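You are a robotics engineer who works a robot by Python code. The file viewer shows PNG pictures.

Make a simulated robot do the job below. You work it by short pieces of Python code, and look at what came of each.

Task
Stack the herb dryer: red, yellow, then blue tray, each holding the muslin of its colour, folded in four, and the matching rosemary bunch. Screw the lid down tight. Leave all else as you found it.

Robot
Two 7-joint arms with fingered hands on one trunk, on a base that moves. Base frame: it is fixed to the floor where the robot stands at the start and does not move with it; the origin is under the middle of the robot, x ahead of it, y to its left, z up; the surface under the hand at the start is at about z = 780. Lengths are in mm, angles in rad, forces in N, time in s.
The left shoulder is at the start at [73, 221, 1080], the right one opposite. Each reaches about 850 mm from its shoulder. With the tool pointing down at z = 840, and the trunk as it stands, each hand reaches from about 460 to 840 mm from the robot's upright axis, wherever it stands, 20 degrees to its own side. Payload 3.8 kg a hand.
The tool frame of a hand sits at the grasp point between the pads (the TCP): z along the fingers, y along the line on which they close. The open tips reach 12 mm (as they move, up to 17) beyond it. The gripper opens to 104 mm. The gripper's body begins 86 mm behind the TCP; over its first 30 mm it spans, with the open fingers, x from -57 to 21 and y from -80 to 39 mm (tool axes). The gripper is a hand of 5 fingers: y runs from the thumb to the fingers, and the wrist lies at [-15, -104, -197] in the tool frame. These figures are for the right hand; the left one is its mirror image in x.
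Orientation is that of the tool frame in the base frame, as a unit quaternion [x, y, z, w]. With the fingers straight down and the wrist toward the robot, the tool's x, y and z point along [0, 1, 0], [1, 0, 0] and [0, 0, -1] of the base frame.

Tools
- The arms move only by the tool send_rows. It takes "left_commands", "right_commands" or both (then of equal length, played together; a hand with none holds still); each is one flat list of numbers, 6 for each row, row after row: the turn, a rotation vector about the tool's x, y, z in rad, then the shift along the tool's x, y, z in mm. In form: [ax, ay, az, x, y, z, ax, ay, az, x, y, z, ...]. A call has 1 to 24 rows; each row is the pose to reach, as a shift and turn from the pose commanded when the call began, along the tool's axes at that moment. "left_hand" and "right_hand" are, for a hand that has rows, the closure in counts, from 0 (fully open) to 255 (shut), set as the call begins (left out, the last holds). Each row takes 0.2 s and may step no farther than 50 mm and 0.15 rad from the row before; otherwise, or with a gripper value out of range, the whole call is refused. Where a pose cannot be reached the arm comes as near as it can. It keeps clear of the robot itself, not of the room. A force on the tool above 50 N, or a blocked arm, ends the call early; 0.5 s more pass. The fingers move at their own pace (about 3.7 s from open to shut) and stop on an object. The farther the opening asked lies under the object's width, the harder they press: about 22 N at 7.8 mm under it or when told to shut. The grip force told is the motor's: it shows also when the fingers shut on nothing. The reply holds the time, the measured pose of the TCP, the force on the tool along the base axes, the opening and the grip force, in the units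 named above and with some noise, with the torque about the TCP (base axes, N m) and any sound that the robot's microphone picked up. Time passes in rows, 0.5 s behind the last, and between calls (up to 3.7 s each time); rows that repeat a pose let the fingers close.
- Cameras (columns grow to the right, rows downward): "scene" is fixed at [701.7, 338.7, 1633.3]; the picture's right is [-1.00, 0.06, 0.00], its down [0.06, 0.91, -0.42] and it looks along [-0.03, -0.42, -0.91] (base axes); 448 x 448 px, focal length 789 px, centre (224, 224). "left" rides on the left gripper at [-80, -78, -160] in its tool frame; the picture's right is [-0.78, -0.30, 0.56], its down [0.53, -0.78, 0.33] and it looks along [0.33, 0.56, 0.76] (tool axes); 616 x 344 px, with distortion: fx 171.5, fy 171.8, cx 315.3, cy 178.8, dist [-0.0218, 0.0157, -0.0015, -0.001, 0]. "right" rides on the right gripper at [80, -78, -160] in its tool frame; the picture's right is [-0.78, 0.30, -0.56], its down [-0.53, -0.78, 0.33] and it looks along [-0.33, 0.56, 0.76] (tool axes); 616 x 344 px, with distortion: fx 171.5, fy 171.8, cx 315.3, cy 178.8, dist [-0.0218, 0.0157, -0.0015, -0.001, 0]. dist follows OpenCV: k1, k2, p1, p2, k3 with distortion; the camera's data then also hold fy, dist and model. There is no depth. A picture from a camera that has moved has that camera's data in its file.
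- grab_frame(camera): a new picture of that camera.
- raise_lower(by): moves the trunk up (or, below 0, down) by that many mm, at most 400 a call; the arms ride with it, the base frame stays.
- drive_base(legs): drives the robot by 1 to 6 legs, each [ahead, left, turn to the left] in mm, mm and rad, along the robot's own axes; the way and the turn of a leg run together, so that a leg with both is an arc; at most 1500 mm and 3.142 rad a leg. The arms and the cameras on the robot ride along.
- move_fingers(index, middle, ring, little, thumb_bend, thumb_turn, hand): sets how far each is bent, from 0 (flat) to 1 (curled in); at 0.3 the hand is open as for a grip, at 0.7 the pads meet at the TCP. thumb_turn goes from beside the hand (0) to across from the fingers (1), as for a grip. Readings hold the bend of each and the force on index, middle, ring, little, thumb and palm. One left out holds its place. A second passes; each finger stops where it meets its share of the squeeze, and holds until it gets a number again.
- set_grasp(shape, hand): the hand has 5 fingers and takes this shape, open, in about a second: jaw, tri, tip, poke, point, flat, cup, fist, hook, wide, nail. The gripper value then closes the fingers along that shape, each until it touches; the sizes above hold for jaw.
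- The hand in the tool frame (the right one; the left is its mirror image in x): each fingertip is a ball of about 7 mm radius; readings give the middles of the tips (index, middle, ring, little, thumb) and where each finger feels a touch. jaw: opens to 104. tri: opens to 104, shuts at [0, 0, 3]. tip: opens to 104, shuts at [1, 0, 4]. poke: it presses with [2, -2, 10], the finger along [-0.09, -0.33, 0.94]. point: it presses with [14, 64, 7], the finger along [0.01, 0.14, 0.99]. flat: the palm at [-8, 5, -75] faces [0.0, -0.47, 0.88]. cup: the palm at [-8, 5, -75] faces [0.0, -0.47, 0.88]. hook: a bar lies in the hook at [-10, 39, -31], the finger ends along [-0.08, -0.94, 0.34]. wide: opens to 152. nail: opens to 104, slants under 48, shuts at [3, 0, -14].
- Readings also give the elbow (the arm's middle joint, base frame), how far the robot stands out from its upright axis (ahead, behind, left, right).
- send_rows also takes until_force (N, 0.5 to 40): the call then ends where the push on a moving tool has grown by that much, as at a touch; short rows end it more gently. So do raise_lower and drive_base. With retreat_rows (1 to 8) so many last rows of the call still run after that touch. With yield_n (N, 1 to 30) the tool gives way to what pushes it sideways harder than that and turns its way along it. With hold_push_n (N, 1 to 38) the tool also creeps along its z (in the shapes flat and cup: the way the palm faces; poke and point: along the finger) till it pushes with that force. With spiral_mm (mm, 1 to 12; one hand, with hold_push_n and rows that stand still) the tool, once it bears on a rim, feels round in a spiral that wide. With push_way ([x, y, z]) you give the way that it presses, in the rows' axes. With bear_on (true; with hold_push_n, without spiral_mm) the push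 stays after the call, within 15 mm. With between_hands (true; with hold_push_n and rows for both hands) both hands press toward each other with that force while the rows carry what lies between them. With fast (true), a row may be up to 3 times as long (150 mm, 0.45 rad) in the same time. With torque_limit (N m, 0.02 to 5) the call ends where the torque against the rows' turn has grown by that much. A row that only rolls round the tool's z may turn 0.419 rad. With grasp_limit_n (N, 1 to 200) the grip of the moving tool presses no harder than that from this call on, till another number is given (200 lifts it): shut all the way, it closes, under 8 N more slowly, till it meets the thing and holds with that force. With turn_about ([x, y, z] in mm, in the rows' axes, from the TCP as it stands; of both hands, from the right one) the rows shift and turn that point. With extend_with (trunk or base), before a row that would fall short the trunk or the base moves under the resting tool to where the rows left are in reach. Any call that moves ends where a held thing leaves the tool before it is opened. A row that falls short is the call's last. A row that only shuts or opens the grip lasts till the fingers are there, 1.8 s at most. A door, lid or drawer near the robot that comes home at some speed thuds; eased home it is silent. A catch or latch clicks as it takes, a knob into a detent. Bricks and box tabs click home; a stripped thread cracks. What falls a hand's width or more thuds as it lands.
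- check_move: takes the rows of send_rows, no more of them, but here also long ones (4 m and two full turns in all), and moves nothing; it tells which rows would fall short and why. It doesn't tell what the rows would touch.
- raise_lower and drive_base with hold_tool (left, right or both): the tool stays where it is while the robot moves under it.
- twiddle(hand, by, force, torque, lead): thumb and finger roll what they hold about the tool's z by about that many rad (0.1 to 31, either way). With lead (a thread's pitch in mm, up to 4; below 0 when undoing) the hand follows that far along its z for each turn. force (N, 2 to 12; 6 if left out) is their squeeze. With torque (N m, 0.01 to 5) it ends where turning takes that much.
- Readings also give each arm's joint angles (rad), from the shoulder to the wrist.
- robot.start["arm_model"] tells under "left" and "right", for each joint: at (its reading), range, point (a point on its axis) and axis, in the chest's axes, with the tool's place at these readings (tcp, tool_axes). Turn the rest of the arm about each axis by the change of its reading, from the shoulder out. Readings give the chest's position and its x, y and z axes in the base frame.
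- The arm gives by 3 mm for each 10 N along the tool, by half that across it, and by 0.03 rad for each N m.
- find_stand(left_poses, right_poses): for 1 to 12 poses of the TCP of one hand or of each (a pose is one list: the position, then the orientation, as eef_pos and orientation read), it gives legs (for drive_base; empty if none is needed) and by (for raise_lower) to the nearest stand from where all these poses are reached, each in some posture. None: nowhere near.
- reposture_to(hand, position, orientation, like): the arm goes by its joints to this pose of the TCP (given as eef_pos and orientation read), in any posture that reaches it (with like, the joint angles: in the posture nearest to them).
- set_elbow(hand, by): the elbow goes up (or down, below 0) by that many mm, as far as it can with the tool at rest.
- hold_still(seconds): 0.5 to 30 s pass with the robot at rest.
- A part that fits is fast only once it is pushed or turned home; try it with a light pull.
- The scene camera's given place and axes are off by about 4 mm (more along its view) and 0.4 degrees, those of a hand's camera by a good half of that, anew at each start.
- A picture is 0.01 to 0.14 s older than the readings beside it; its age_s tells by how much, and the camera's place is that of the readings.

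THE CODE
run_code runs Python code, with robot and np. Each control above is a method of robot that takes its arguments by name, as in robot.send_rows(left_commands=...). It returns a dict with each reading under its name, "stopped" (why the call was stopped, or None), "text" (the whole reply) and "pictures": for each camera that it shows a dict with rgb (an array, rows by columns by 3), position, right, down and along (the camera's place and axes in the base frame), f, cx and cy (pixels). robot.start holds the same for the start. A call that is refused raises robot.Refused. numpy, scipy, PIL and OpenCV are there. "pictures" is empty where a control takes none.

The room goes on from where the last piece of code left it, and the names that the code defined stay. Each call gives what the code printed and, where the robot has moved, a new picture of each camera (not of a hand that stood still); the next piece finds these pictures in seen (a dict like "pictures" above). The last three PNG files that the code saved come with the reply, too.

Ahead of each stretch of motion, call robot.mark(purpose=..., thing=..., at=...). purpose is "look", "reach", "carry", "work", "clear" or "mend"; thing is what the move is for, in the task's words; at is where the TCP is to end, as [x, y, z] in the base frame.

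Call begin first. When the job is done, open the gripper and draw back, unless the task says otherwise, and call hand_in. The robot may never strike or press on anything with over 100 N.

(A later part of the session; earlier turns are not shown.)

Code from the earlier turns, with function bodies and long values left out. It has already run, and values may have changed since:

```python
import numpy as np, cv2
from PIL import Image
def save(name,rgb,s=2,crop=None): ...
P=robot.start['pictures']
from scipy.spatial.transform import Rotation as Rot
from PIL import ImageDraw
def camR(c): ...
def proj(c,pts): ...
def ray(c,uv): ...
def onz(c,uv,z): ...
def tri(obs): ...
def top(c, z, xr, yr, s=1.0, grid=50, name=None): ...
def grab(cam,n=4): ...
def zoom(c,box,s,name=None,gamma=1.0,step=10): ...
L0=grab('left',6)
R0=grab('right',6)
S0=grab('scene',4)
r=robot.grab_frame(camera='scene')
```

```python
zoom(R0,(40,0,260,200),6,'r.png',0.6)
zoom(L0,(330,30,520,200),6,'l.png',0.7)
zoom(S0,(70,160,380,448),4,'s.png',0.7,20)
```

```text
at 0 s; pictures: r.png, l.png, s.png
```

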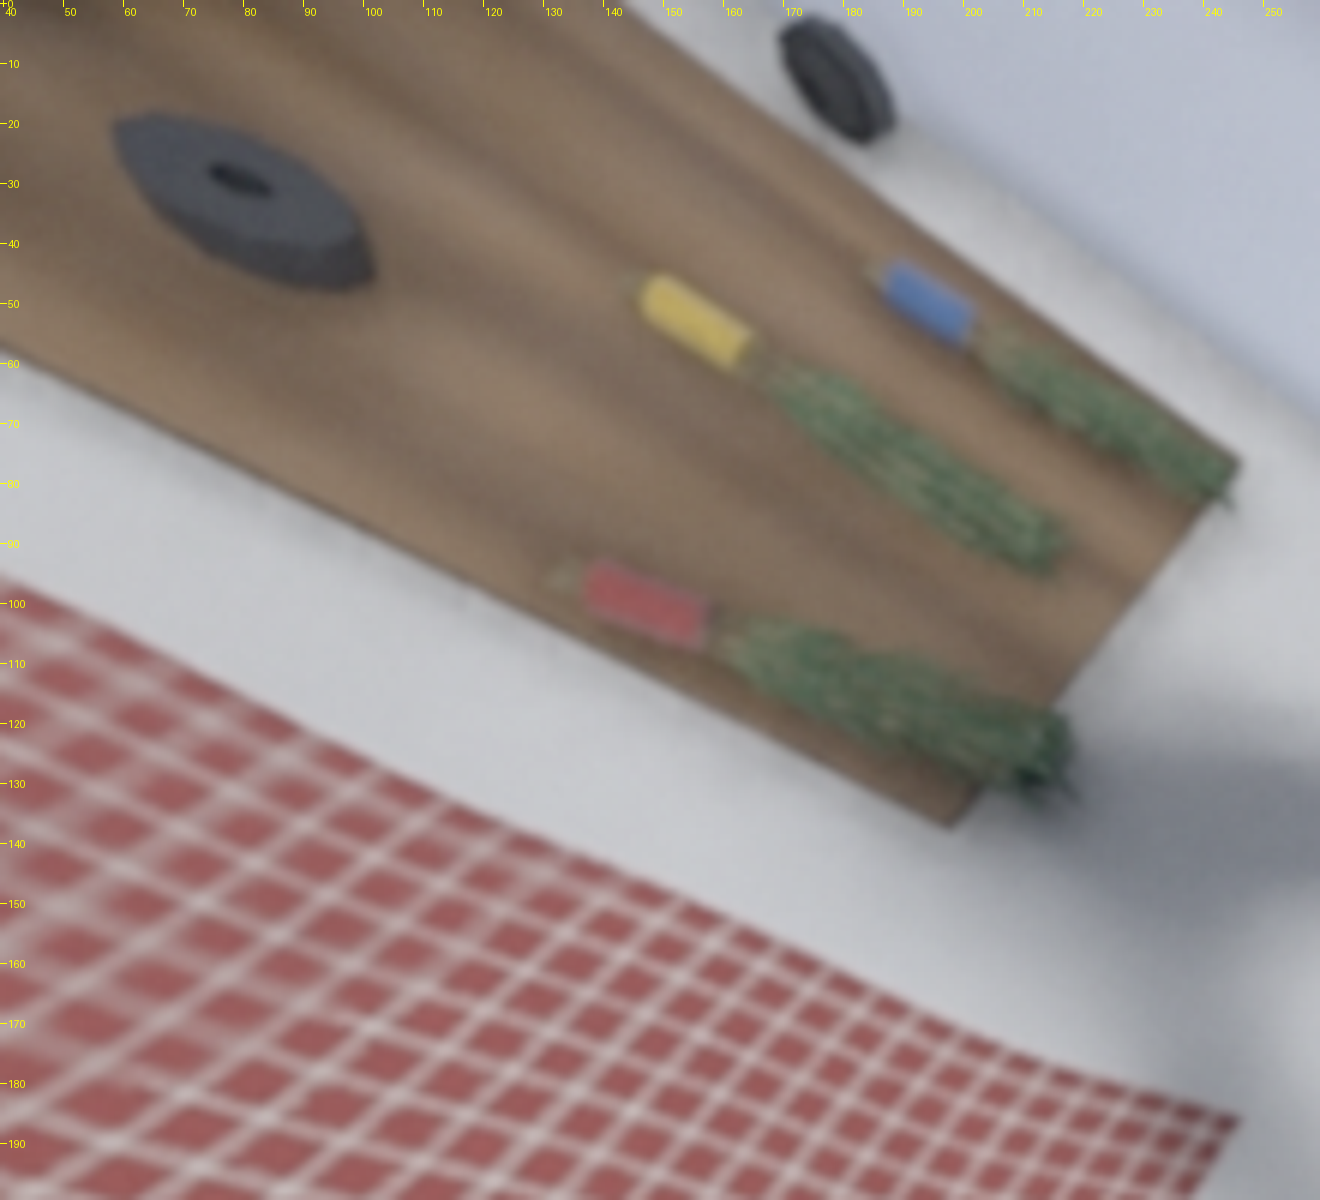

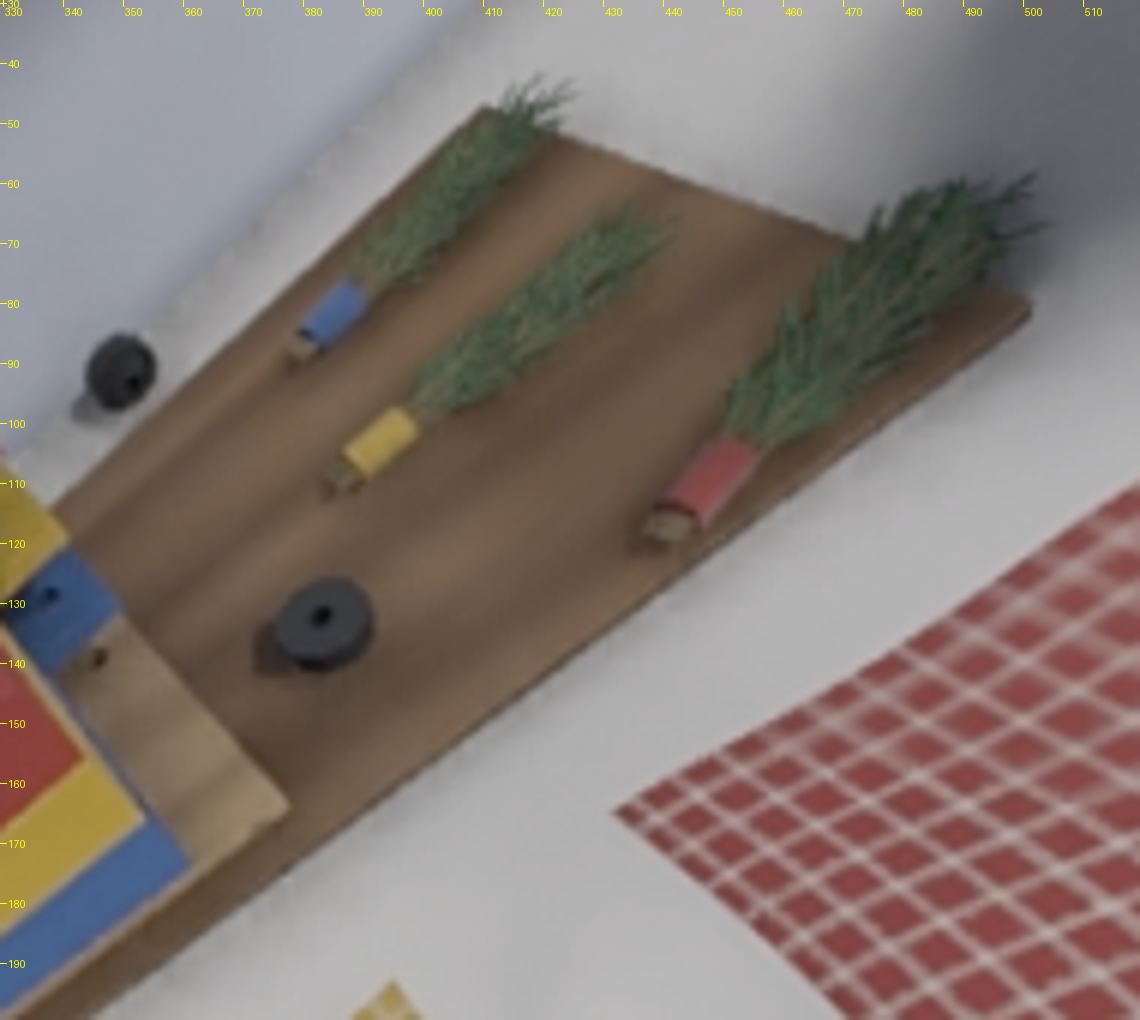

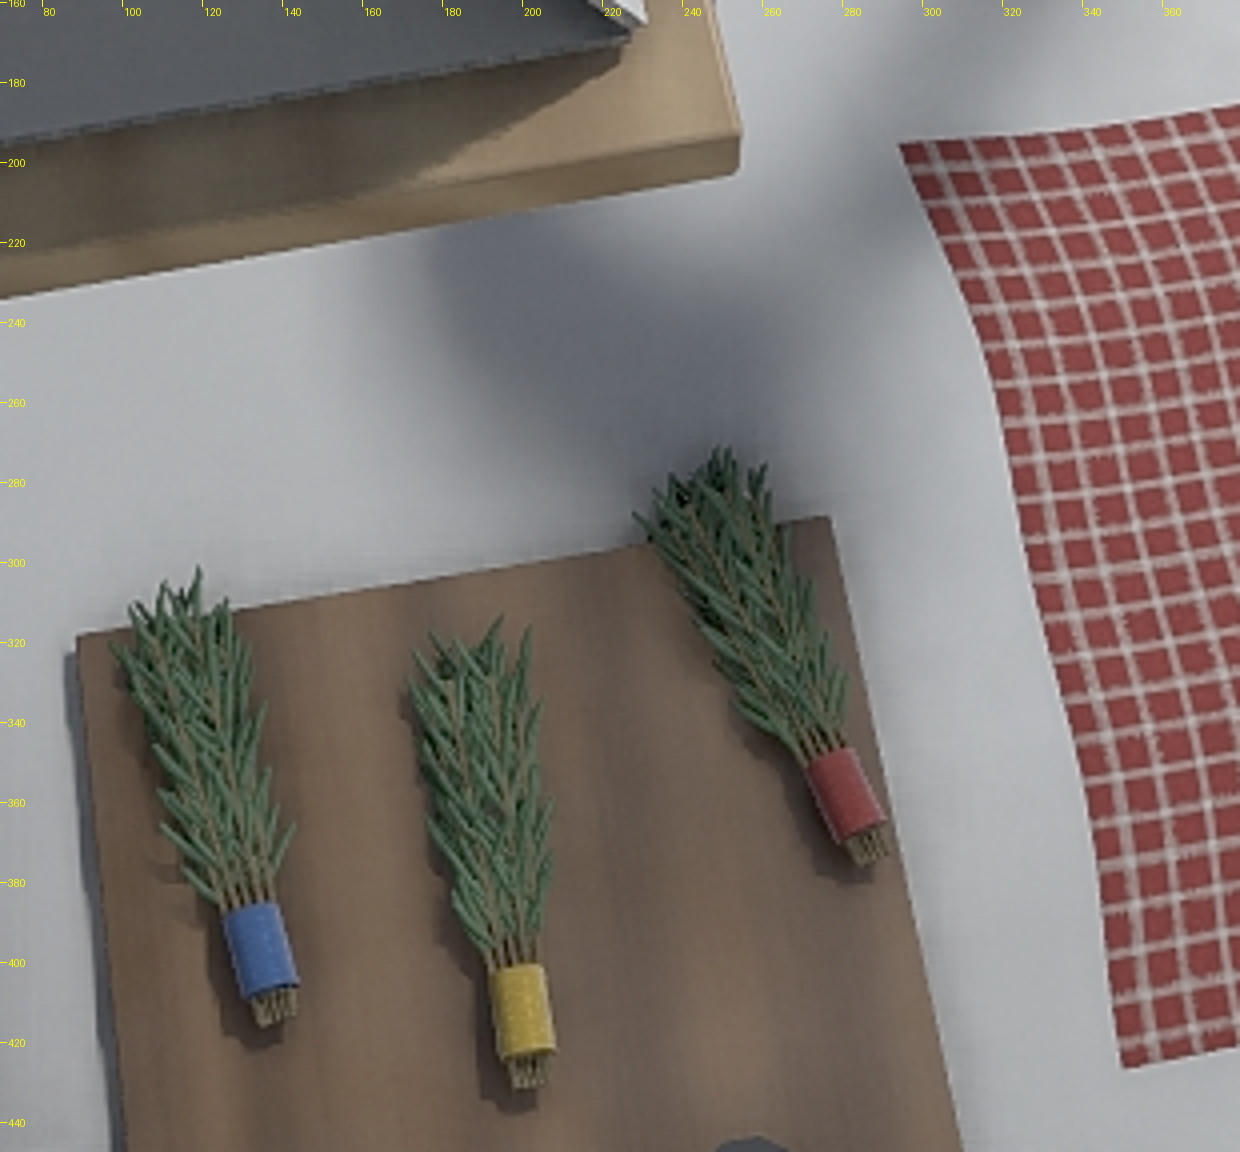

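```python
pts={'board_near':[(L0,(501,80)),(R0,(197.5,137)),(S0,(276.5,288.5))],
'board_far':[(L0,(410,47)),(R0,(246,76.5)),(S0,(88.5,318))],
'redc_L':[(L0,(431.5,164.8)),(R0,(33,92.5)),(S0,(350,426))],
'redc_R':[(R0,(246.5,186)),(S0,(294,195.5))],
'nut1':[(L0,(383,132)),(R0,(79.5,29.5))],
'nut2':[(L0,(349.7,91.5)),(R0,(179,13))],
'bandR':[(L0,(447.5,110)),(R0,(147,100)),(S0,(281,357.5))],
'bandY':[(L0,(392.7,103.3)),(R0,(155.5,53)),(S0,(200,412))],
'bandB':[(L0,(385,81.8)),(R0,(194.5,50)),(S0,(134.3,396.5))],
'basecorner':[(R0,(280.5,207)),(S0,(295.5,131.5))],
'shelfcorner_top':[(R0,(608,103)),(S0,(254,193))],
'shelfcorner_bot':[(R0,(582,112)),(S0,(254,203))],
}
for k,v in pts.items(): print(k,*tri(v))
for z in (780,790,795,800): print(z,'lidcorner',onz(L0,(377.7,163.8),z).round(1),'lidhole',onz(L0,(346,139),z).round(1),'blue bottom',onz(L0,(361.5,173.3),z).round(1))
for z in range(880,980,10):
    a=onz(L0,(291.5,89),z); b=onz(L0,(331.5,144.5),z); c=onz(L0,(235.5,150.5),z); h=onz(L0,(315.3,103.4),z)
    print(z,a.round(0),b.round(0),c.round(0),h.round(0),np.linalg.norm(a-b).round(),np.linalg.norm(a-c).round())
```

```text
board_near [622.1  31.1 794.7] [3.9 2.5 3. ]
board_far [832.4  53.  795.3] [6.  3.5 3.4]
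redc_L [558.7 187.1 787.4] [4.2 3.  3. ]
redc_R [591.7 -86.7 788.2] [1.9 1.9]
nut1 [658.  214.7 817.4] [3.3 3.3]
nut2 [835.6 212.  808.9] [4.7 4.7]
bandR [625.  113.6 805.6] [5.1 3.  3.2]
bandY [714.5 166.1 806.4] [5.9 3.6 3.5]
bandB [782.8 145.  805.6] [6.2 3.9 3.9]
basecorner [ 582.7 -163.7  806.4] [0.6 0.6]
shelfcorner_top [ 573.3  -35.5 1089.7] [121.2 121.2]
shelfcorner_bot [ 572.7  -30.7 1087.3] [124.1 124.1]
780 lidcorner [619.9 257.9 780. ] lidhole [729.8 286.8 780. ] blue bottom [621.8 297.5 780. ]
790 lidcorner [614.4 257.8 790. ] lidhole [721.2 285.9 790. ] blue bottom [616.3 296.3 790. ]
795 lidcorner [611.7 257.8 795. ] lidhole [716.9 285.5 795. ] blue bottom [613.6 295.8 795. ]
800 lidcorner [609.  257.8 800. ] lidhole [712.6 285.  800. ] blue bottom [610.8 295.2 800. ]
880 [910. 331. 880.] [654. 306. 880.] [882. 586. 880.] [786. 294. 880.] 257.0 257.0
890 [890. 328. 890.] [645. 304. 890.] [863. 573. 890.] [772. 293. 890.] 246.0 246.0
900 [871. 325. 900.] [636. 302. 900.] [845. 559. 900.] [757. 291. 900.] 236.0 236.0
910 [852. 322. 910.] [627. 300. 910.] [827. 546. 910.] [743. 290. 910.] 225.0 225.0
920 [832. 319. 920.] [618. 298. 920.] [809. 533. 920.] [729. 288. 920.] 215.0 215.0
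930 [813. 316. 930.] [609. 296. 930.] [790. 519. 930.] [714. 287. 930.] 204.0 204.0
940 [793. 313. 940.] [600. 294. 940.] [772. 506. 940.] [700. 285. 940.] 194.0 194.0
950 [774. 310. 950.] [591. 292. 950.] [754. 492. 950.] [685. 283. 950.] 184.0 184.0
960 [754. 307. 960.] [582. 290. 960.] [735. 479. 960.] [671. 282. 960.] 173.0 173.0
970 [735. 304. 970.] [573. 288. 970.] [717. 466. 970.] [657. 280. 970.] 163.0 163.0
at 0 s; pictures: none, as the robot has not moved
```

```python
zoom(R0,(430,0,616,150),6,'r.png',0.8)
zoom(L0,(0,0,220,240),5,'l.png',0.8)
zoom(S0,(0,0,280,448),3,'s.png',0.8,20)
def plane(c,a,b):
    n=np.cross(ray(c,a),ray(c,b)); n/=np.linalg.norm(n); return n,n@np.asarray(c['position'])
def hit(c,uv,pl):
    d=ray(c,uv); p=np.asarray(c['position'],float); return p+d*(pl[1]-pl[0]@p)/(pl[0]@d)
pl=plane(S0,(254,193),(210,0))
for uv in [(608,103),(590,0),(582,112),(546,0)]: print(uv,hit(R0,uv,pl).round())
pl=plane(S0,(41,342),(48,447))
for uv in [(185,0),(130,100),(70,198)]: print(uv,hit(L0,uv,pl).round())
```

```text
(608, 103) [ 724. -346. 1183.]
(590, 0) [ 708. -216. 1184.]
(582, 112) [ 721. -344. 1169.]
(546, 0) [ 703. -191. 1169.]
(185, 0) [ 798.  339. 1123.]
(130, 100) [ 781.  516. 1121.]
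(70, 198) [ 755.  790. 1118.]
at 0 s; pictures: r.png, l.png, s.png
```

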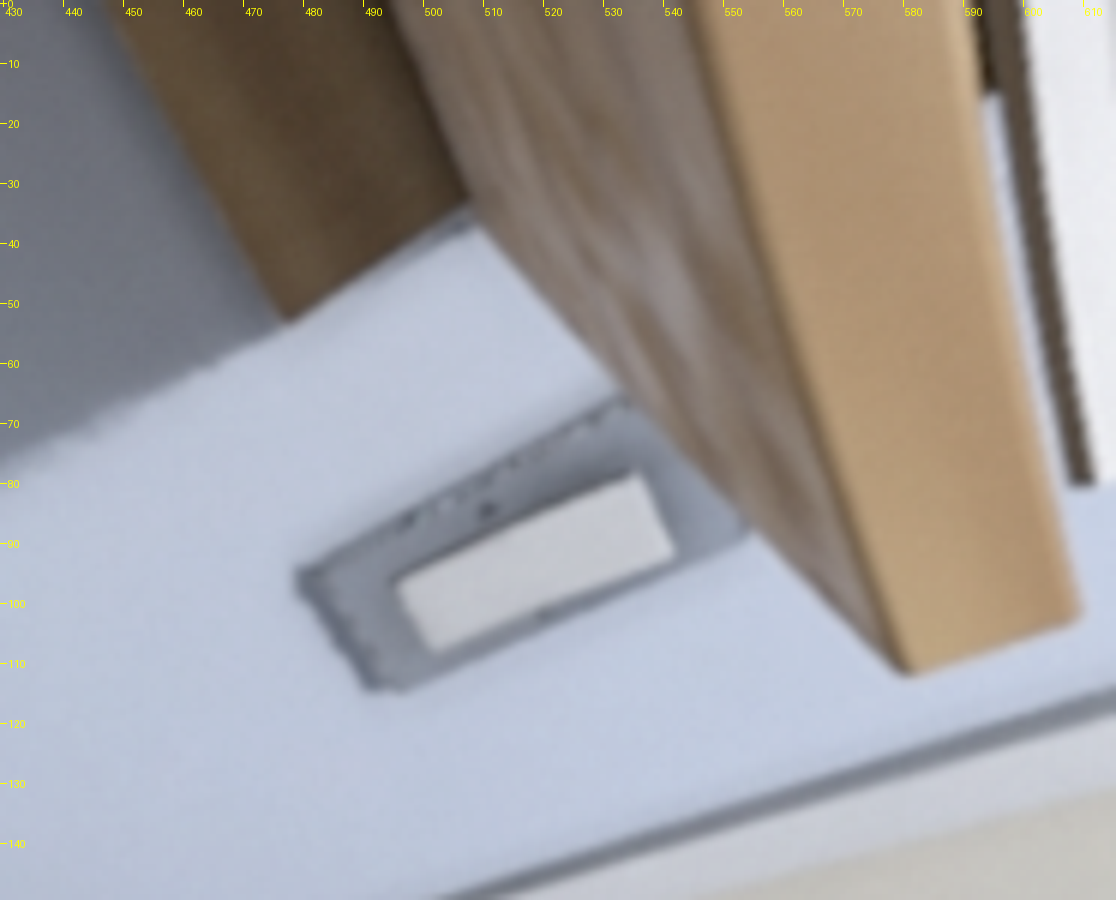

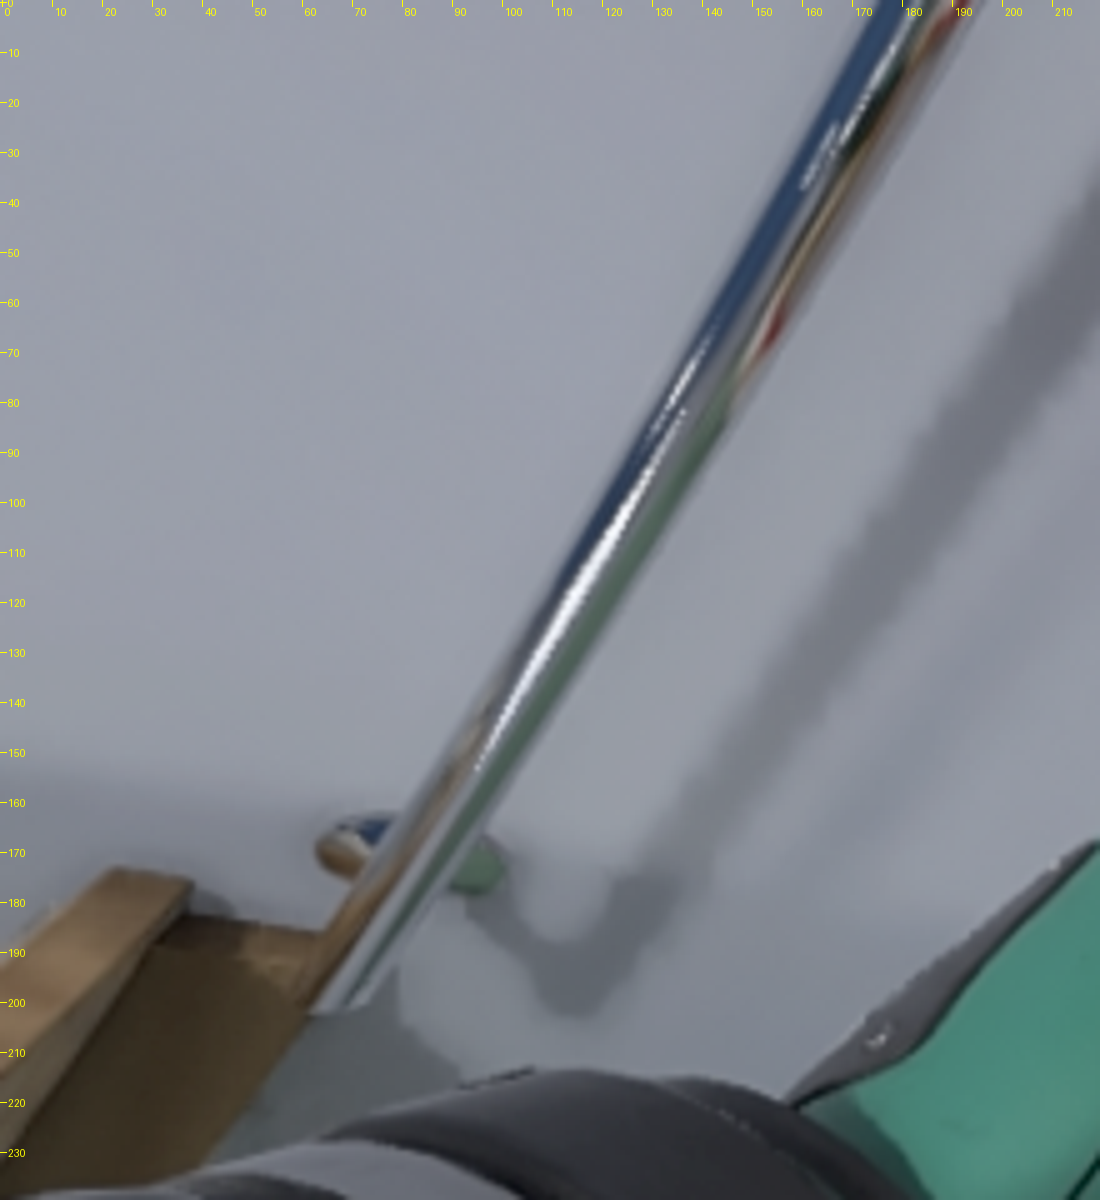

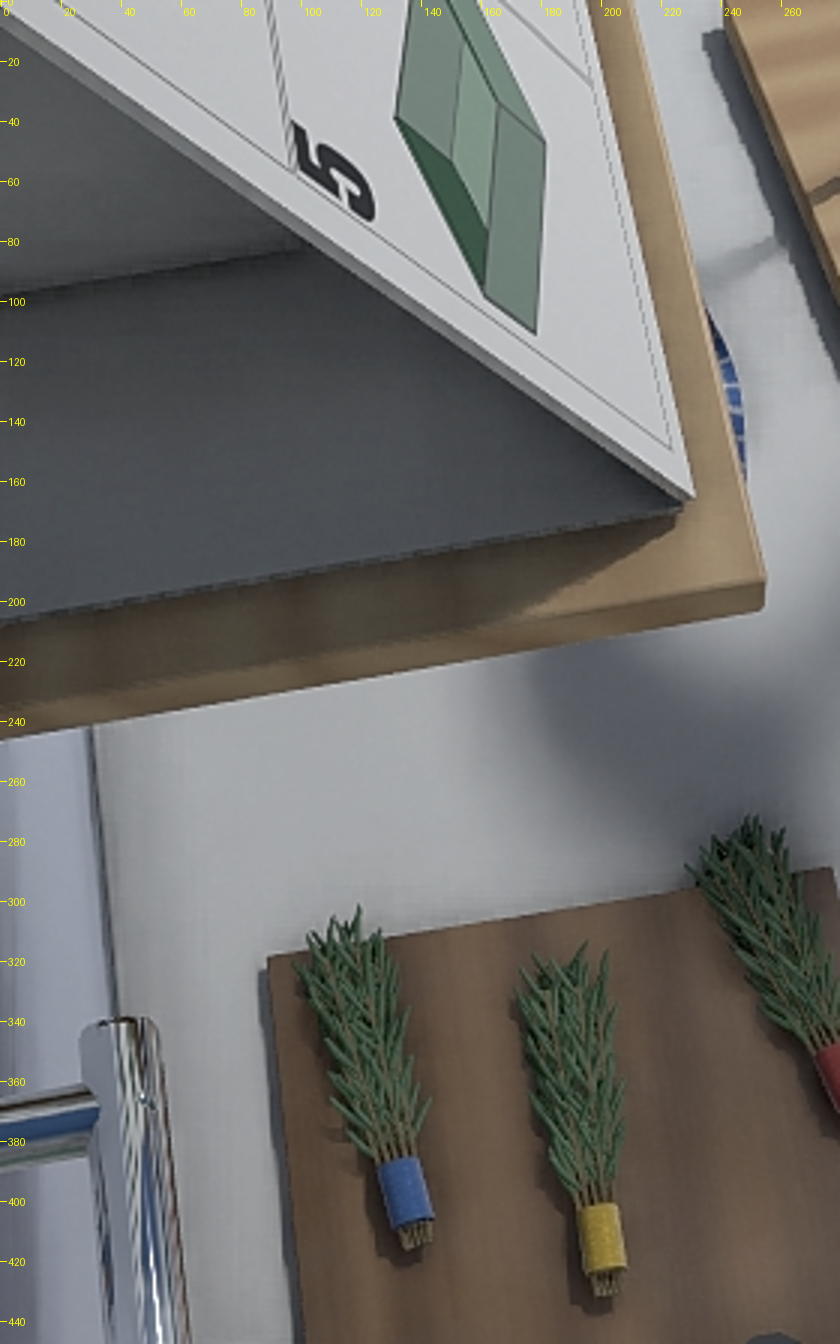

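```python
AM=robot.start['arm_model']
def RZ(a): return Rot.from_rotvec([0,0,a]).as_matrix()
def RV(v): return Rot.from_rotvec(v).as_matrix()
D0=np.array([[0,1,0],[1,0,0],[0,0,-1.]]).T   # columns: tool axes in base
def down(yaw=0,pitch=0,roll=0):
    # yaw about base z; pitch>0: fingers point more forward (tool y); roll about tool y
    return RZ(yaw)@D0@RV([-pitch,0,0])@RV([0,roll,0])
def fk(h,q,full=False):
    m=AM[h]; R=np.eye(3); t=np.zeros(3); pts=[]; axs=[]
    for i in range(7):
        p=np.array(m['point'][i]); a=np.array(m['axis'][i]); a=a/np.linalg.norm(a)
        pts.append(R@p+t); axs.append(R@a)
        Ri=RV(a*(q[i]-m['at'][i])); t=R@(p-Ri@p)+t; R=R@Ri
    T=np.array(m['tool_axes']).T; u,_,vt=np.linalg.svd(T); T=u@vt
    p=R@np.array(m['tcp'])+t
    return (p,R@T,np.array(pts),np.array(axs)) if full else (p,R@T)
def chest(st): return np.array(st['chest position']),np.array(st['chest axes']).T
ST=robot.start
for h in ('left','right'):
    p,R,pts,axs=fk(h,ST[h+'_joint angles'],True); cp,cR=chest(ST)
    print(h,(cp+cR@p).round(1),ST[h+'_eef_pos']); print((cp+pts@cR.T).round())
    print(np.linalg.norm(pts[3]-pts[1]),np.linalg.norm(pts[5]-pts[3]))
print(down(0,0.3).round(2))
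def Q(R): return [float(x) for x in Rot.from_matrix(R).as_quat()]
def PL(p,R): return [float(x) for x in p]+Q(R)
r=robot.find_stand(left_poses=[PL([555,180,790],down(-0.2)),PL([290,160,790],down(-0.2))],right_poses=[PL([580,-80,790],down(0.4)),PL([310,-105,790],down(0.4))])
print(r)
r=robot.check_move(right_commands=[0,0,0,100,0,100]); print(r)
```

```text
left [510.3 338.4 966.2] [510.6, 338.1, 965.2]
[[  73.  152. 1080.]
 [  73.  221. 1080.]
 [  96.  296. 1040.]
 [ 175.  469.  961.]
 [ 262.  447. 1022.]
 [ 407.  353. 1164.]
 [ 440.  353. 1120.]]
293.49925040042893 329.30675132150753
right [ 533.3 -153.8  966.6] [533.7, -153.5, 966.3]
[[  73. -152. 1080.]
 [  73. -221. 1080.]
 [ 127. -286. 1057.]
 [ 276. -423. 1016.]
 [ 343. -350. 1062.]
 [ 428. -170. 1163.]
 [ 461. -170. 1119.]]
293.52548561694067 329.24393202676464
[[ 0.    0.96  0.3 ]
 [ 1.    0.    0.  ]
 [ 0.    0.3  -0.96]]
{'stopped': None, 'text': 'legs: []\nby: 100.0', 'legs': [], 'by': 100.0, 'pictures': {}}
{'stopped': None, 'text': 'every row is in reach\nright fingertips at the last pose, as now bent (base frame): [[592.0, -47.0, 865.0], [593.0, -64.0, 864.0], [593.0, -81.0, 868.0], [591.0, -96.0, 886.0], [475.0, -53.0, 865.0]]', 'every row is in reach': '', 'right fingertips at the last pose, as now bent (base frame)': [[592.0, -47.0, 865.0], [593.0, -64.0, 864.0], [593.0, -81.0, 868.0], [591.0, -96.0, 886.0], [475.0, -53.0, 865.0]], 'pictures': {}}
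at 0 s; pictures: scene
```

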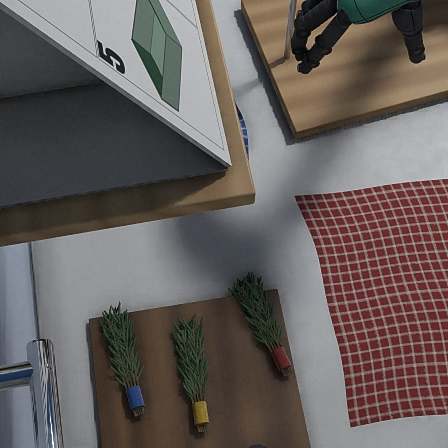

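```python
LIM={h:np.array(AM[h]['range']) for h in AM}
def ik(h,p,R,q0,ch,it=60,null=0.05):
    cp,cR=ch; pt=cR.T@(np.asarray(p,float)-cp); Rt=cR.T@R; q=np.array(q0,float); lo,hi=LIM[h].T
    for k in range(it):
        pp,RR,pts,axs=fk(h,q,True)
        e=np.r_[(pt-pp)/300,Rot.from_matrix(Rt@RR.T).as_rotvec()]
        J=np.vstack([np.cross(axs,pp-pts).T/300,axs.T])
        Jp=J.T@np.linalg.inv(J@J.T+1e-3*np.eye(6))
        g=np.where(q-lo<0.4,0.4-(q-lo),0)-np.where(hi-q<0.4,0.4-(hi-q),0)
        dq=Jp@e+(np.eye(7)-Jp@J)@g*(null*10 if k<it-10 else 0)
        n=np.abs(dq).max()
        if n>0.25: dq*=0.25/n
        q=np.clip(q+dq,lo,hi)
        if n<2e-4: break
    pp,RR,pts,axs=fk(h,q,True)
    err=np.linalg.norm(pt-pp)+300*np.linalg.norm(Rot.from_matrix(Rt@RR.T).as_rotvec())
    return q,err,np.minimum(q-lo,hi-q).min(),cp+pts@cR.T
def chest_at(x,y,hd,up=0):
    # rough guess until the trunk has been seen to move
    pit=0.2225*max(0,1-up/291); 
    return np.array([x,y,0])+RZ(hd)@np.array([34.1*pit/0.2225,0,1088.1+up]),RZ(hd)@RV([0,pit,0])
def test(h,poses,ch,q0=None,verbose=True):
    q=np.array(ST[h+'_joint angles'] if q0 is None else q0); worst=9
    for p,R in poses:
        q,err,m,pts=ik(h,p,R,q,ch)
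        if verbose: print(h,np.round(p),'err %.1f margin %.2f'%(err,m),q.round(2),'elbow',pts[3].round())
        worst=min(worst,m if err<2 else -err/100)
    return worst
for (x,up) in [(0,100),(-100,100),(-150,100),(-100,200),(-150,0)]:
    ch=chest_at(x,20,0.1,up); print(x,up)
    test('left',[([300,145,790],down(0.1-0.5)),([420,155,920],down(0.1-0.5)),([540,170,790],down(0.1-0.5))],ch)
    test('right',[([325,-95,790],down(0.1+0.5)),([445,-80,920],down(0.1+0.5)),([570,-70,790],down(0.1+0.5))],ch)
```

```text
0 100
left [300 145 790] err 0.1 margin 0.05 [-0.19  0.73 -0.54  2.47  0.13 -1.14  0.41] elbow [-31. 422. 959.]
left [420 155 920] err 0.1 margin 0.18 [ 0.41  0.52 -0.45  2.33  0.53 -1.6   0.3 ] elbow [119. 390. 940.]
left [540 170 790] err 0.0 margin 0.80 [ 0.52  0.4  -0.55  1.7   0.5  -1.16  0.07] elbow [153. 358. 936.]
right [325 -95 790] err 0.1 margin 0.02 [ 0.53  1.32 -1.25  2.49  0.17 -0.88  1.01] elbow [ 157. -464. 1095.]
right [445 -80 920] err 0.1 margin 0.16 [ 0.96  1.19 -1.01  2.35  0.9  -1.11  0.66] elbow [ 216. -443. 1103.]
right [570 -70 790] err 0.0 margin 0.82 [ 0.94  0.83 -1.14  1.69  0.83 -0.84  0.37] elbow [ 265. -374. 1039.]
-100 100
left [300 145 790] err 0.0 margin 0.32 [ 0.23  0.67 -0.66  2.19  0.34 -1.18  0.4 ] elbow [-35. 416. 944.]
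left [420 155 920] err 0.0 margin 0.54 [ 0.72  0.48 -0.58  1.95  0.62 -1.47  0.26] elbow [ 91. 384. 972.]
left [540 170 790] err 0.0 margin 0.67 [ 0.86  0.27 -0.66  1.19  0.62 -1.02 -0.04] elbow [137. 327. 981.]
right [325 -95 790] err 0.0 margin 0.29 [ 0.71  1.18 -1.17  2.22  0.52 -0.83  0.74] elbow [  91. -444. 1073.]
right [445 -80 920] err 0.0 margin 0.54 [ 1.09  0.99 -1.04  1.98  1.01 -1.09  0.43] elbow [ 162. -407. 1088.]
right [570 -70 790] err 0.0 margin 0.98 [ 1.1   0.58 -1.13  1.19  1.06 -0.8   0.03] elbow [ 214. -309. 1043.]
-150 100
left [300 145 790] err 0.0 margin 0.48 [ 0.38  0.6  -0.69  2.03  0.41 -1.17  0.35] elbow [-45. 403. 944.]
left [420 155 920] err 0.0 margin 0.60 [ 0.84  0.42 -0.62  1.74  0.65 -1.4   0.2 ] elbow [ 72. 369. 989.]
left [540 170 790] err 0.0 margin 0.54 [ 1.05  0.14 -0.68  0.8   0.7  -0.91 -0.18] elbow [ 129.  292. 1020.]
right [325 -95 790] err 0.0 margin 0.45 [ 0.78  1.09 -1.15  2.06  0.66 -0.82  0.6 ] elbow [  62. -428. 1062.]
right [445 -80 920] err 0.0 margin 0.75 [ 1.16  0.88 -1.05  1.76  1.06 -1.08  0.31] elbow [ 136. -383. 1085.]
right [570 -70 790] err 0.0 margin 0.76 [ 1.19  0.39 -1.1   0.8   1.19 -0.77 -0.23] elbow [ 190. -254. 1054.]
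-100 200
left [300 145 790] err 0.0 margin 0.63 [ 0.08  0.55 -0.68  1.89  0.25 -0.91  0.3 ] elbow [ -61.  383. 1027.]
left [420 155 920] err 0.0 margin 0.73 [ 0.5   0.45 -0.62  1.78  0.52 -1.21  0.18] elbow [  50.  370. 1050.]
left [540 170 790] err 0.0 margin 0.52 [ 0.82  0.12 -0.68  0.72  0.69 -0.7  -0.25] elbow [ 142.  283. 1088.]
right [325 -95 790] err 0.0 margin 0.60 [ 0.59  1.01 -1.3   1.91  0.33 -0.64  0.8 ] elbow [  90. -416. 1133.]
right [445 -80 920] err 0.0 margin 0.71 [ 0.99  0.94 -1.27  1.8   0.88 -0.83  0.46] elbow [ 154. -396. 1174.]
right [570 -70 790] err 0.0 margin 0.67 [ 1.02  0.36 -1.3   0.71  1.33 -0.53 -0.27] elbow [ 214. -247. 1128.]
-150 0
left [300 145 790] err 0.0 margin 0.28 [ 0.63  0.66 -0.66  2.23  0.57 -1.42  0.45] elbow [  0. 424. 867.]
left [420 155 920] err 0.0 margin 0.40 [ 1.13  0.44 -0.61  1.8   0.78 -1.61  0.28] elbow [117. 378. 931.]
left [540 170 790] err 0.0 margin 0.65 [ 1.18  0.25 -0.7   1.12  0.72 -1.16 -0.02] elbow [141. 326. 932.]
right [325 -95 790] err 0.0 margin 0.25 [ 0.94  1.19 -0.98  2.27  0.88 -1.03  0.57] elbow [  69. -443.  991.]
right [445 -80 920] err 0.0 margin 0.68 [ 1.33  0.86 -0.89  1.83  1.15 -1.33  0.31] elbow [ 158. -379. 1003.]
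right [570 -70 790] err 0.0 margin 0.92 [ 1.32  0.52 -0.99  1.11  1.09 -1.02 -0.06] elbow [ 199. -291.  972.]
at 0 s; pictures: none, as the robot has not moved
```

```python
for i in range(3):
    r=robot.grab_frame(camera='right'); c=r['pictures']['right']; print(r.keys(),c['position'],c['right'],c['along'],c['age_s'])
R=Rot.from_quat(ST['right_orientation']).as_matrix(); print(R.T@(c['position']-np.array(ST['right_eef_pos'])),(camR(c)@R).round(3))
r=robot.grab_frame(camera='left'); c=r['pictures']['left']
R=Rot.from_quat(ST['left_orientation']).as_matrix(); print(R.T@(c['position']-np.array(ST['left_eef_pos'])),(camR(c)@R).round(3))
print(robot.start['text'])
```

```text
dict_keys(['stopped', 'text', 'taken', 'pictures']) [ 453.2  -74.5 1126.7] [ 0.2947 -0.7768  0.5564] [ 0.5628 -0.3295 -0.7581] 0.036
dict_keys(['stopped', 'text', 'taken', 'pictures']) [ 453.2  -74.5 1126.7] [ 0.2947 -0.7768  0.5564] [ 0.5628 -0.3295 -0.7581] 0.036
dict_keys(['stopped', 'text', 'taken', 'pictures']) [ 453.2  -74.5 1126.7] [ 0.2947 -0.7768  0.5564] [ 0.5628 -0.3295 -0.7581] 0.036
[  79.90690395  -79.14006324 -160.62735474] [[-0.775  0.296 -0.558]
 [-0.536 -0.776  0.332]
 [-0.334  0.556  0.761]]
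[ -81.17621017  -79.06011135 -160.38772302] [[-0.777 -0.296  0.556]
 [ 0.534 -0.777  0.334]
 [ 0.333  0.556  0.761]]
clock: 0.0
left_eef_pos: [510.6, 338.1, 965.2]
left_orientation: [0.71, 0.705, -0.001, -0.004]
left_wrist_force: [0.0, 0.0, 0.0]
left_torque: [0.0, 0.0, 0.0]
left_grip_width: 103.7
left_finger_force: 0.1
left_shape: jaw
left_bend: [0.3, 0.3, 0.3, 0.3, 0.3, 0.97]
left_finger forces: [0.0, 0.1, 0.0, 0.0, 0.0, 0.0]
left_fingertips: [[-6.5, 57.8, 2.9], [11.2, 59.0, 4.1], [27.1, 59.8, -0.1], [42.6, 57.0, -19.3], [0.2, -59.1, 2.0]]
left_joint angles: [0.744, 1.018, -0.03, 2.068, 1.012, -1.693, 0.429]
left_elbow: [175.0, 468.9, 960.0]
right_eef_pos: [533.7, -153.5, 966.3]
right_orientation: [0.706, 0.708, 0.004, 0.001]
right_wrist_force: [0.0, 0.0, 0.0]
right_torque: [0.0, 0.0, 0.0]
right_grip_width: 103.7
right_finger_force: 0.0
right_shape: jaw
right_bend: [0.3, 0.3, 0.3, 0.3, 0.3, 0.97]
right_finger forces: [0.0, 0.0, 0.0, 0.1, 0.0, 0.0]
right_fingertips: [[6.3, 57.9, 3.2], [-11.0, 59.0, 3.6], [-28.5, 58.9, 0.2], [-43.1, 56.7, -18.8], [0.4, -59.6, 1.6]]
right_joint angles: [1.403, 0.838, -0.876, 2.072, 0.939, -1.695, 0.953]
right_elbow: [277.4, -422.9, 1017.0]
trunk travel left (down, up): [-165.0, 291.0]
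robot x, y, heading: [0.5, 1.2, -0.003]
stands out: [610.0, 320.0, 550.0, 500.0]
chest position: [34.1, -0.0, 1088.1]
chest axes: [[0.9753, -0.0001, -0.2207], [0.0001, 1.0, 0.0], [0.2207, 0.0, 0.9753]]
at 0 s; pictures: none, as the robot has not moved
```

```python
from scipy.spatial.transform import Slerp
from scipy.interpolate import PchipInterpolator
HIST=[]; CMD={}
HS=('left','right')
def pose(h,st=None):
    st=st or ST
    return np.array(st[h+'_eef_pos'],float),Rot.from_quat(st[h+'_orientation']).as_matrix()
def upd(r,show=True):
    global ST
    ST=r; HIST.append(r)
    if show: brief()
    return r
def ypr(R):
    M=R@D0.T; e=Rot.from_matrix(M).as_euler('ZYX'); return np.round([e[0],-e[1],e[2]],3)
def brief(hs=HS):
    print('t',ST.get('clock'),'stopped:',ST['stopped'],'base',ST.get('robot x, y, heading'))
    for h in hs:
        if h+'_eef_pos' in ST:
            p,R=pose(h); print(' ',h[0],p,ypr(R),'F',ST[h+'_wrist_force'],'T',ST[h+'_torque'],'w',ST[h+'_grip_width'],'g',ST[h+'_finger_force'],ST[h+'_finger forces'],'el',ST[h+'_elbow'])
    known=('clock','left_','right_','trunk travel','robot x','stands out','chest ')
    for l in ST['text'].split('\n'):
        if not l.startswith(known): print('  >>',l)
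def mark(p,t,at): robot.mark(purpose=p,thing=t,at=[float(round(x)) for x in at])
mark('reach','red muslin',[430,-80,1066])
upd(robot.raise_lower(by=100))
print(ST['chest position'],ST['chest axes'],ST['trunk travel left (down, up)'])
upd(robot.drive_base(legs=[[-100,25,0.1]]))
print(ST['text'])
```

```text
t 1.8 stopped: None base [0.5, 1.2, -0.003]
  l [ 510.9  338.4 1063.3] [-0.007 -0.01   0.001] F [0.2, 0.1, -0.4] T [-0.03, -0.01, -0.01] w 103.7 g 0.0 [0.0, 0.0, 0.0, 0.1, 0.1, 0.1] el [161.0, 460.2, 1072.0]
  r [ 534.  -153.6 1065. ] [0.003 0.003 0.006] F [-0.4, 0.5, 0.2] T [-0.06, -0.05, -0.03] w 103.7 g 0.1 [0.0, 0.0, 0.0, 0.0, 0.0, 0.1] el [256.0, -380.1, 1075.1]
[-1.2, -0.2, 1193.8] [[0.9952, -0.0001, -0.0976], [0.0001, 1.0, -0.0001], [0.0976, 0.0001, 0.9952]] [-265.0, 191.0]
t 3.6 stopped: None base [-98.3, 20.1, 0.107]
  l [ 374.3  408.  1064.6] [ 0.095 -0.01   0.002] F [0.3, 0.1, -0.2] T [-0.01, 0.02, -0.02] w 103.7 g 0.0 [0.0, 0.0, 0.0, 0.0, 0.0, 0.0] el [14.2, 494.1, 1072.0]
  r [ 447.2  -79.  1065.6] [0.105 0.006 0.005] F [-0.3, 0.5, -0.2] T [-0.06, -0.06, -0.04] w 103.7 g 0.0 [0.0, 0.0, 0.0, 0.0, 0.0, 0.0] el [193.0, -332.1, 1075.9]
clock: 3.6
left_eef_pos: [374.3, 408.0, 1064.6]
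left_orientation: [0.673, 0.74, -0.003, -0.004]
left_wrist_force: [0.3, 0.1, -0.2]
left_torque: [-0.01, 0.02, -0.02]
left_grip_width: 103.7
left_finger_force: 0.0
left_shape: jaw
left_bend: [0.3, 0.3, 0.3, 0.3, 0.3, 0.97]
left_finger forces: [0.0, 0.0, 0.0, 0.0, 0.0, 0.0]
left_fingertips: [[-6.5, 57.8, 2.9], [11.2, 59.0, 4.1], [27.1, 59.8, -0.1], [42.6, 57.0, -19.3], [0.2, -59.1, 2.0]]
left_joint angles: [0.733, 0.976, -0.171, 1.944, 0.96, -1.642, 0.396]
left_elbow: [14.2, 494.1, 1072.0]
right_eef_pos: [447.2, -79.0, 1065.6]
right_orientation: [0.669, 0.743, 0.004, 0.0]
right_wrist_force: [-0.3, 0.5, -0.2]
right_torque: [-0.06, -0.06, -0.04]
right_grip_width: 103.7
right_finger_force: 0.0
right_shape: jaw
right_bend: [0.3, 0.3, 0.3, 0.3, 0.3, 0.97]
right_finger forces: [0.0, 0.0, 0.0, 0.0, 0.0, 0.0]
right_fingertips: [[6.3, 57.9, 3.2], [-11.0, 59.0, 3.6], [-28.5, 58.9, 0.2], [-43.1, 56.7, -18.8], [0.4, -59.6, 1.6]]
right_joint angles: [1.091, 0.635, -0.658, 1.943, 0.728, -1.773, 0.761]
right_elbow: [193.0, -332.1, 1075.9]
trunk travel left (down, up): [-265.0, 191.0]
robot x, y, heading: [-98.3, 20.1, 0.107]
stands out: [610.0, 370.0, 540.0, 460.0]
chest position: [-100.6, 19.5, 1193.8]
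chest axes: [[0.9901, 0.1006, -0.0984], [-0.1011, 0.9949, 0.0004], [0.0979, 0.0096, 0.9951]]
at 4 s; pictures: scene, right, left
```

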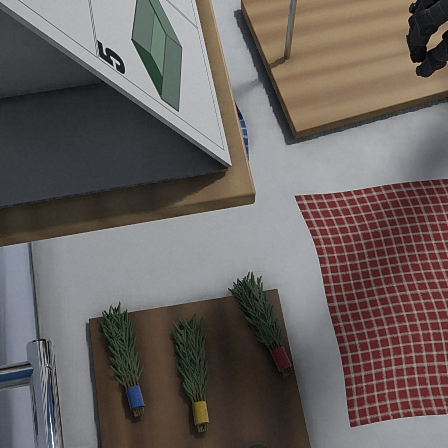

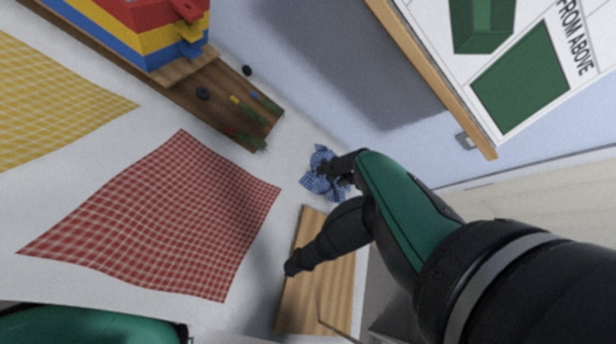

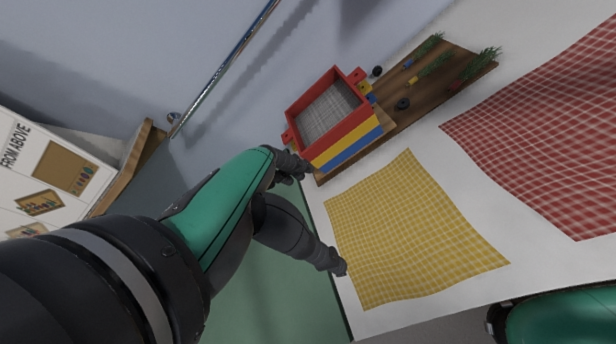

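```python
L1=grab('left',6); R1=grab('right',6); S1=grab('scene',3)
def look_at(c,uv,fov,n=900,name=None,up=(0,0,1),gamma=1.0):
    d=ray(c,uv) if len(uv)==2 else (np.array(uv,float)-c['position'])/np.linalg.norm(np.array(uv,float)-c['position'])
    rt=np.cross(d,up); rt/=np.linalg.norm(rt); dn=np.cross(d,rt); f=n/2/np.tan(fov/2)
    U,V=np.meshgrid(np.arange(n)-n/2,np.arange(n)-n/2)
    pts=np.asarray(c['position'])+100*(d+U[...,None]/f*rt+V[...,None]/f*dn)
    w=np.nan_to_num(proj(c,pts),nan=-1e4).clip(-1e4,1e4).astype(np.float32)
    a=(255*(np.asarray(c['rgb'])/255.)**gamma).astype(np.uint8)
    im=cv2.remap(a,w[...,0],w[...,1],cv2.INTER_CUBIC)
    v={'position':np.asarray(c['position']),'right':rt,'down':dn,'along':d,'f':f,'cx':n/2,'cy':n/2,'rgb':im}
    if name: Image.fromarray(im).save(name)
    return v
a=look_at(L1,(40,180),0.6,800,gamma=0.7); b=look_at(R1,(500,50),0.8,800)
Image.fromarray(np.hstack([a['rgb'],b['rgb']])).save('s.png')
top(R1,785,(150,950),(-600,600),1.25,name='r.png')
top(L1,785,(150,950),(-200,800),1.25,name='l.png')
```

```text
at 4 s; pictures: s.png, r.png, l.png
```

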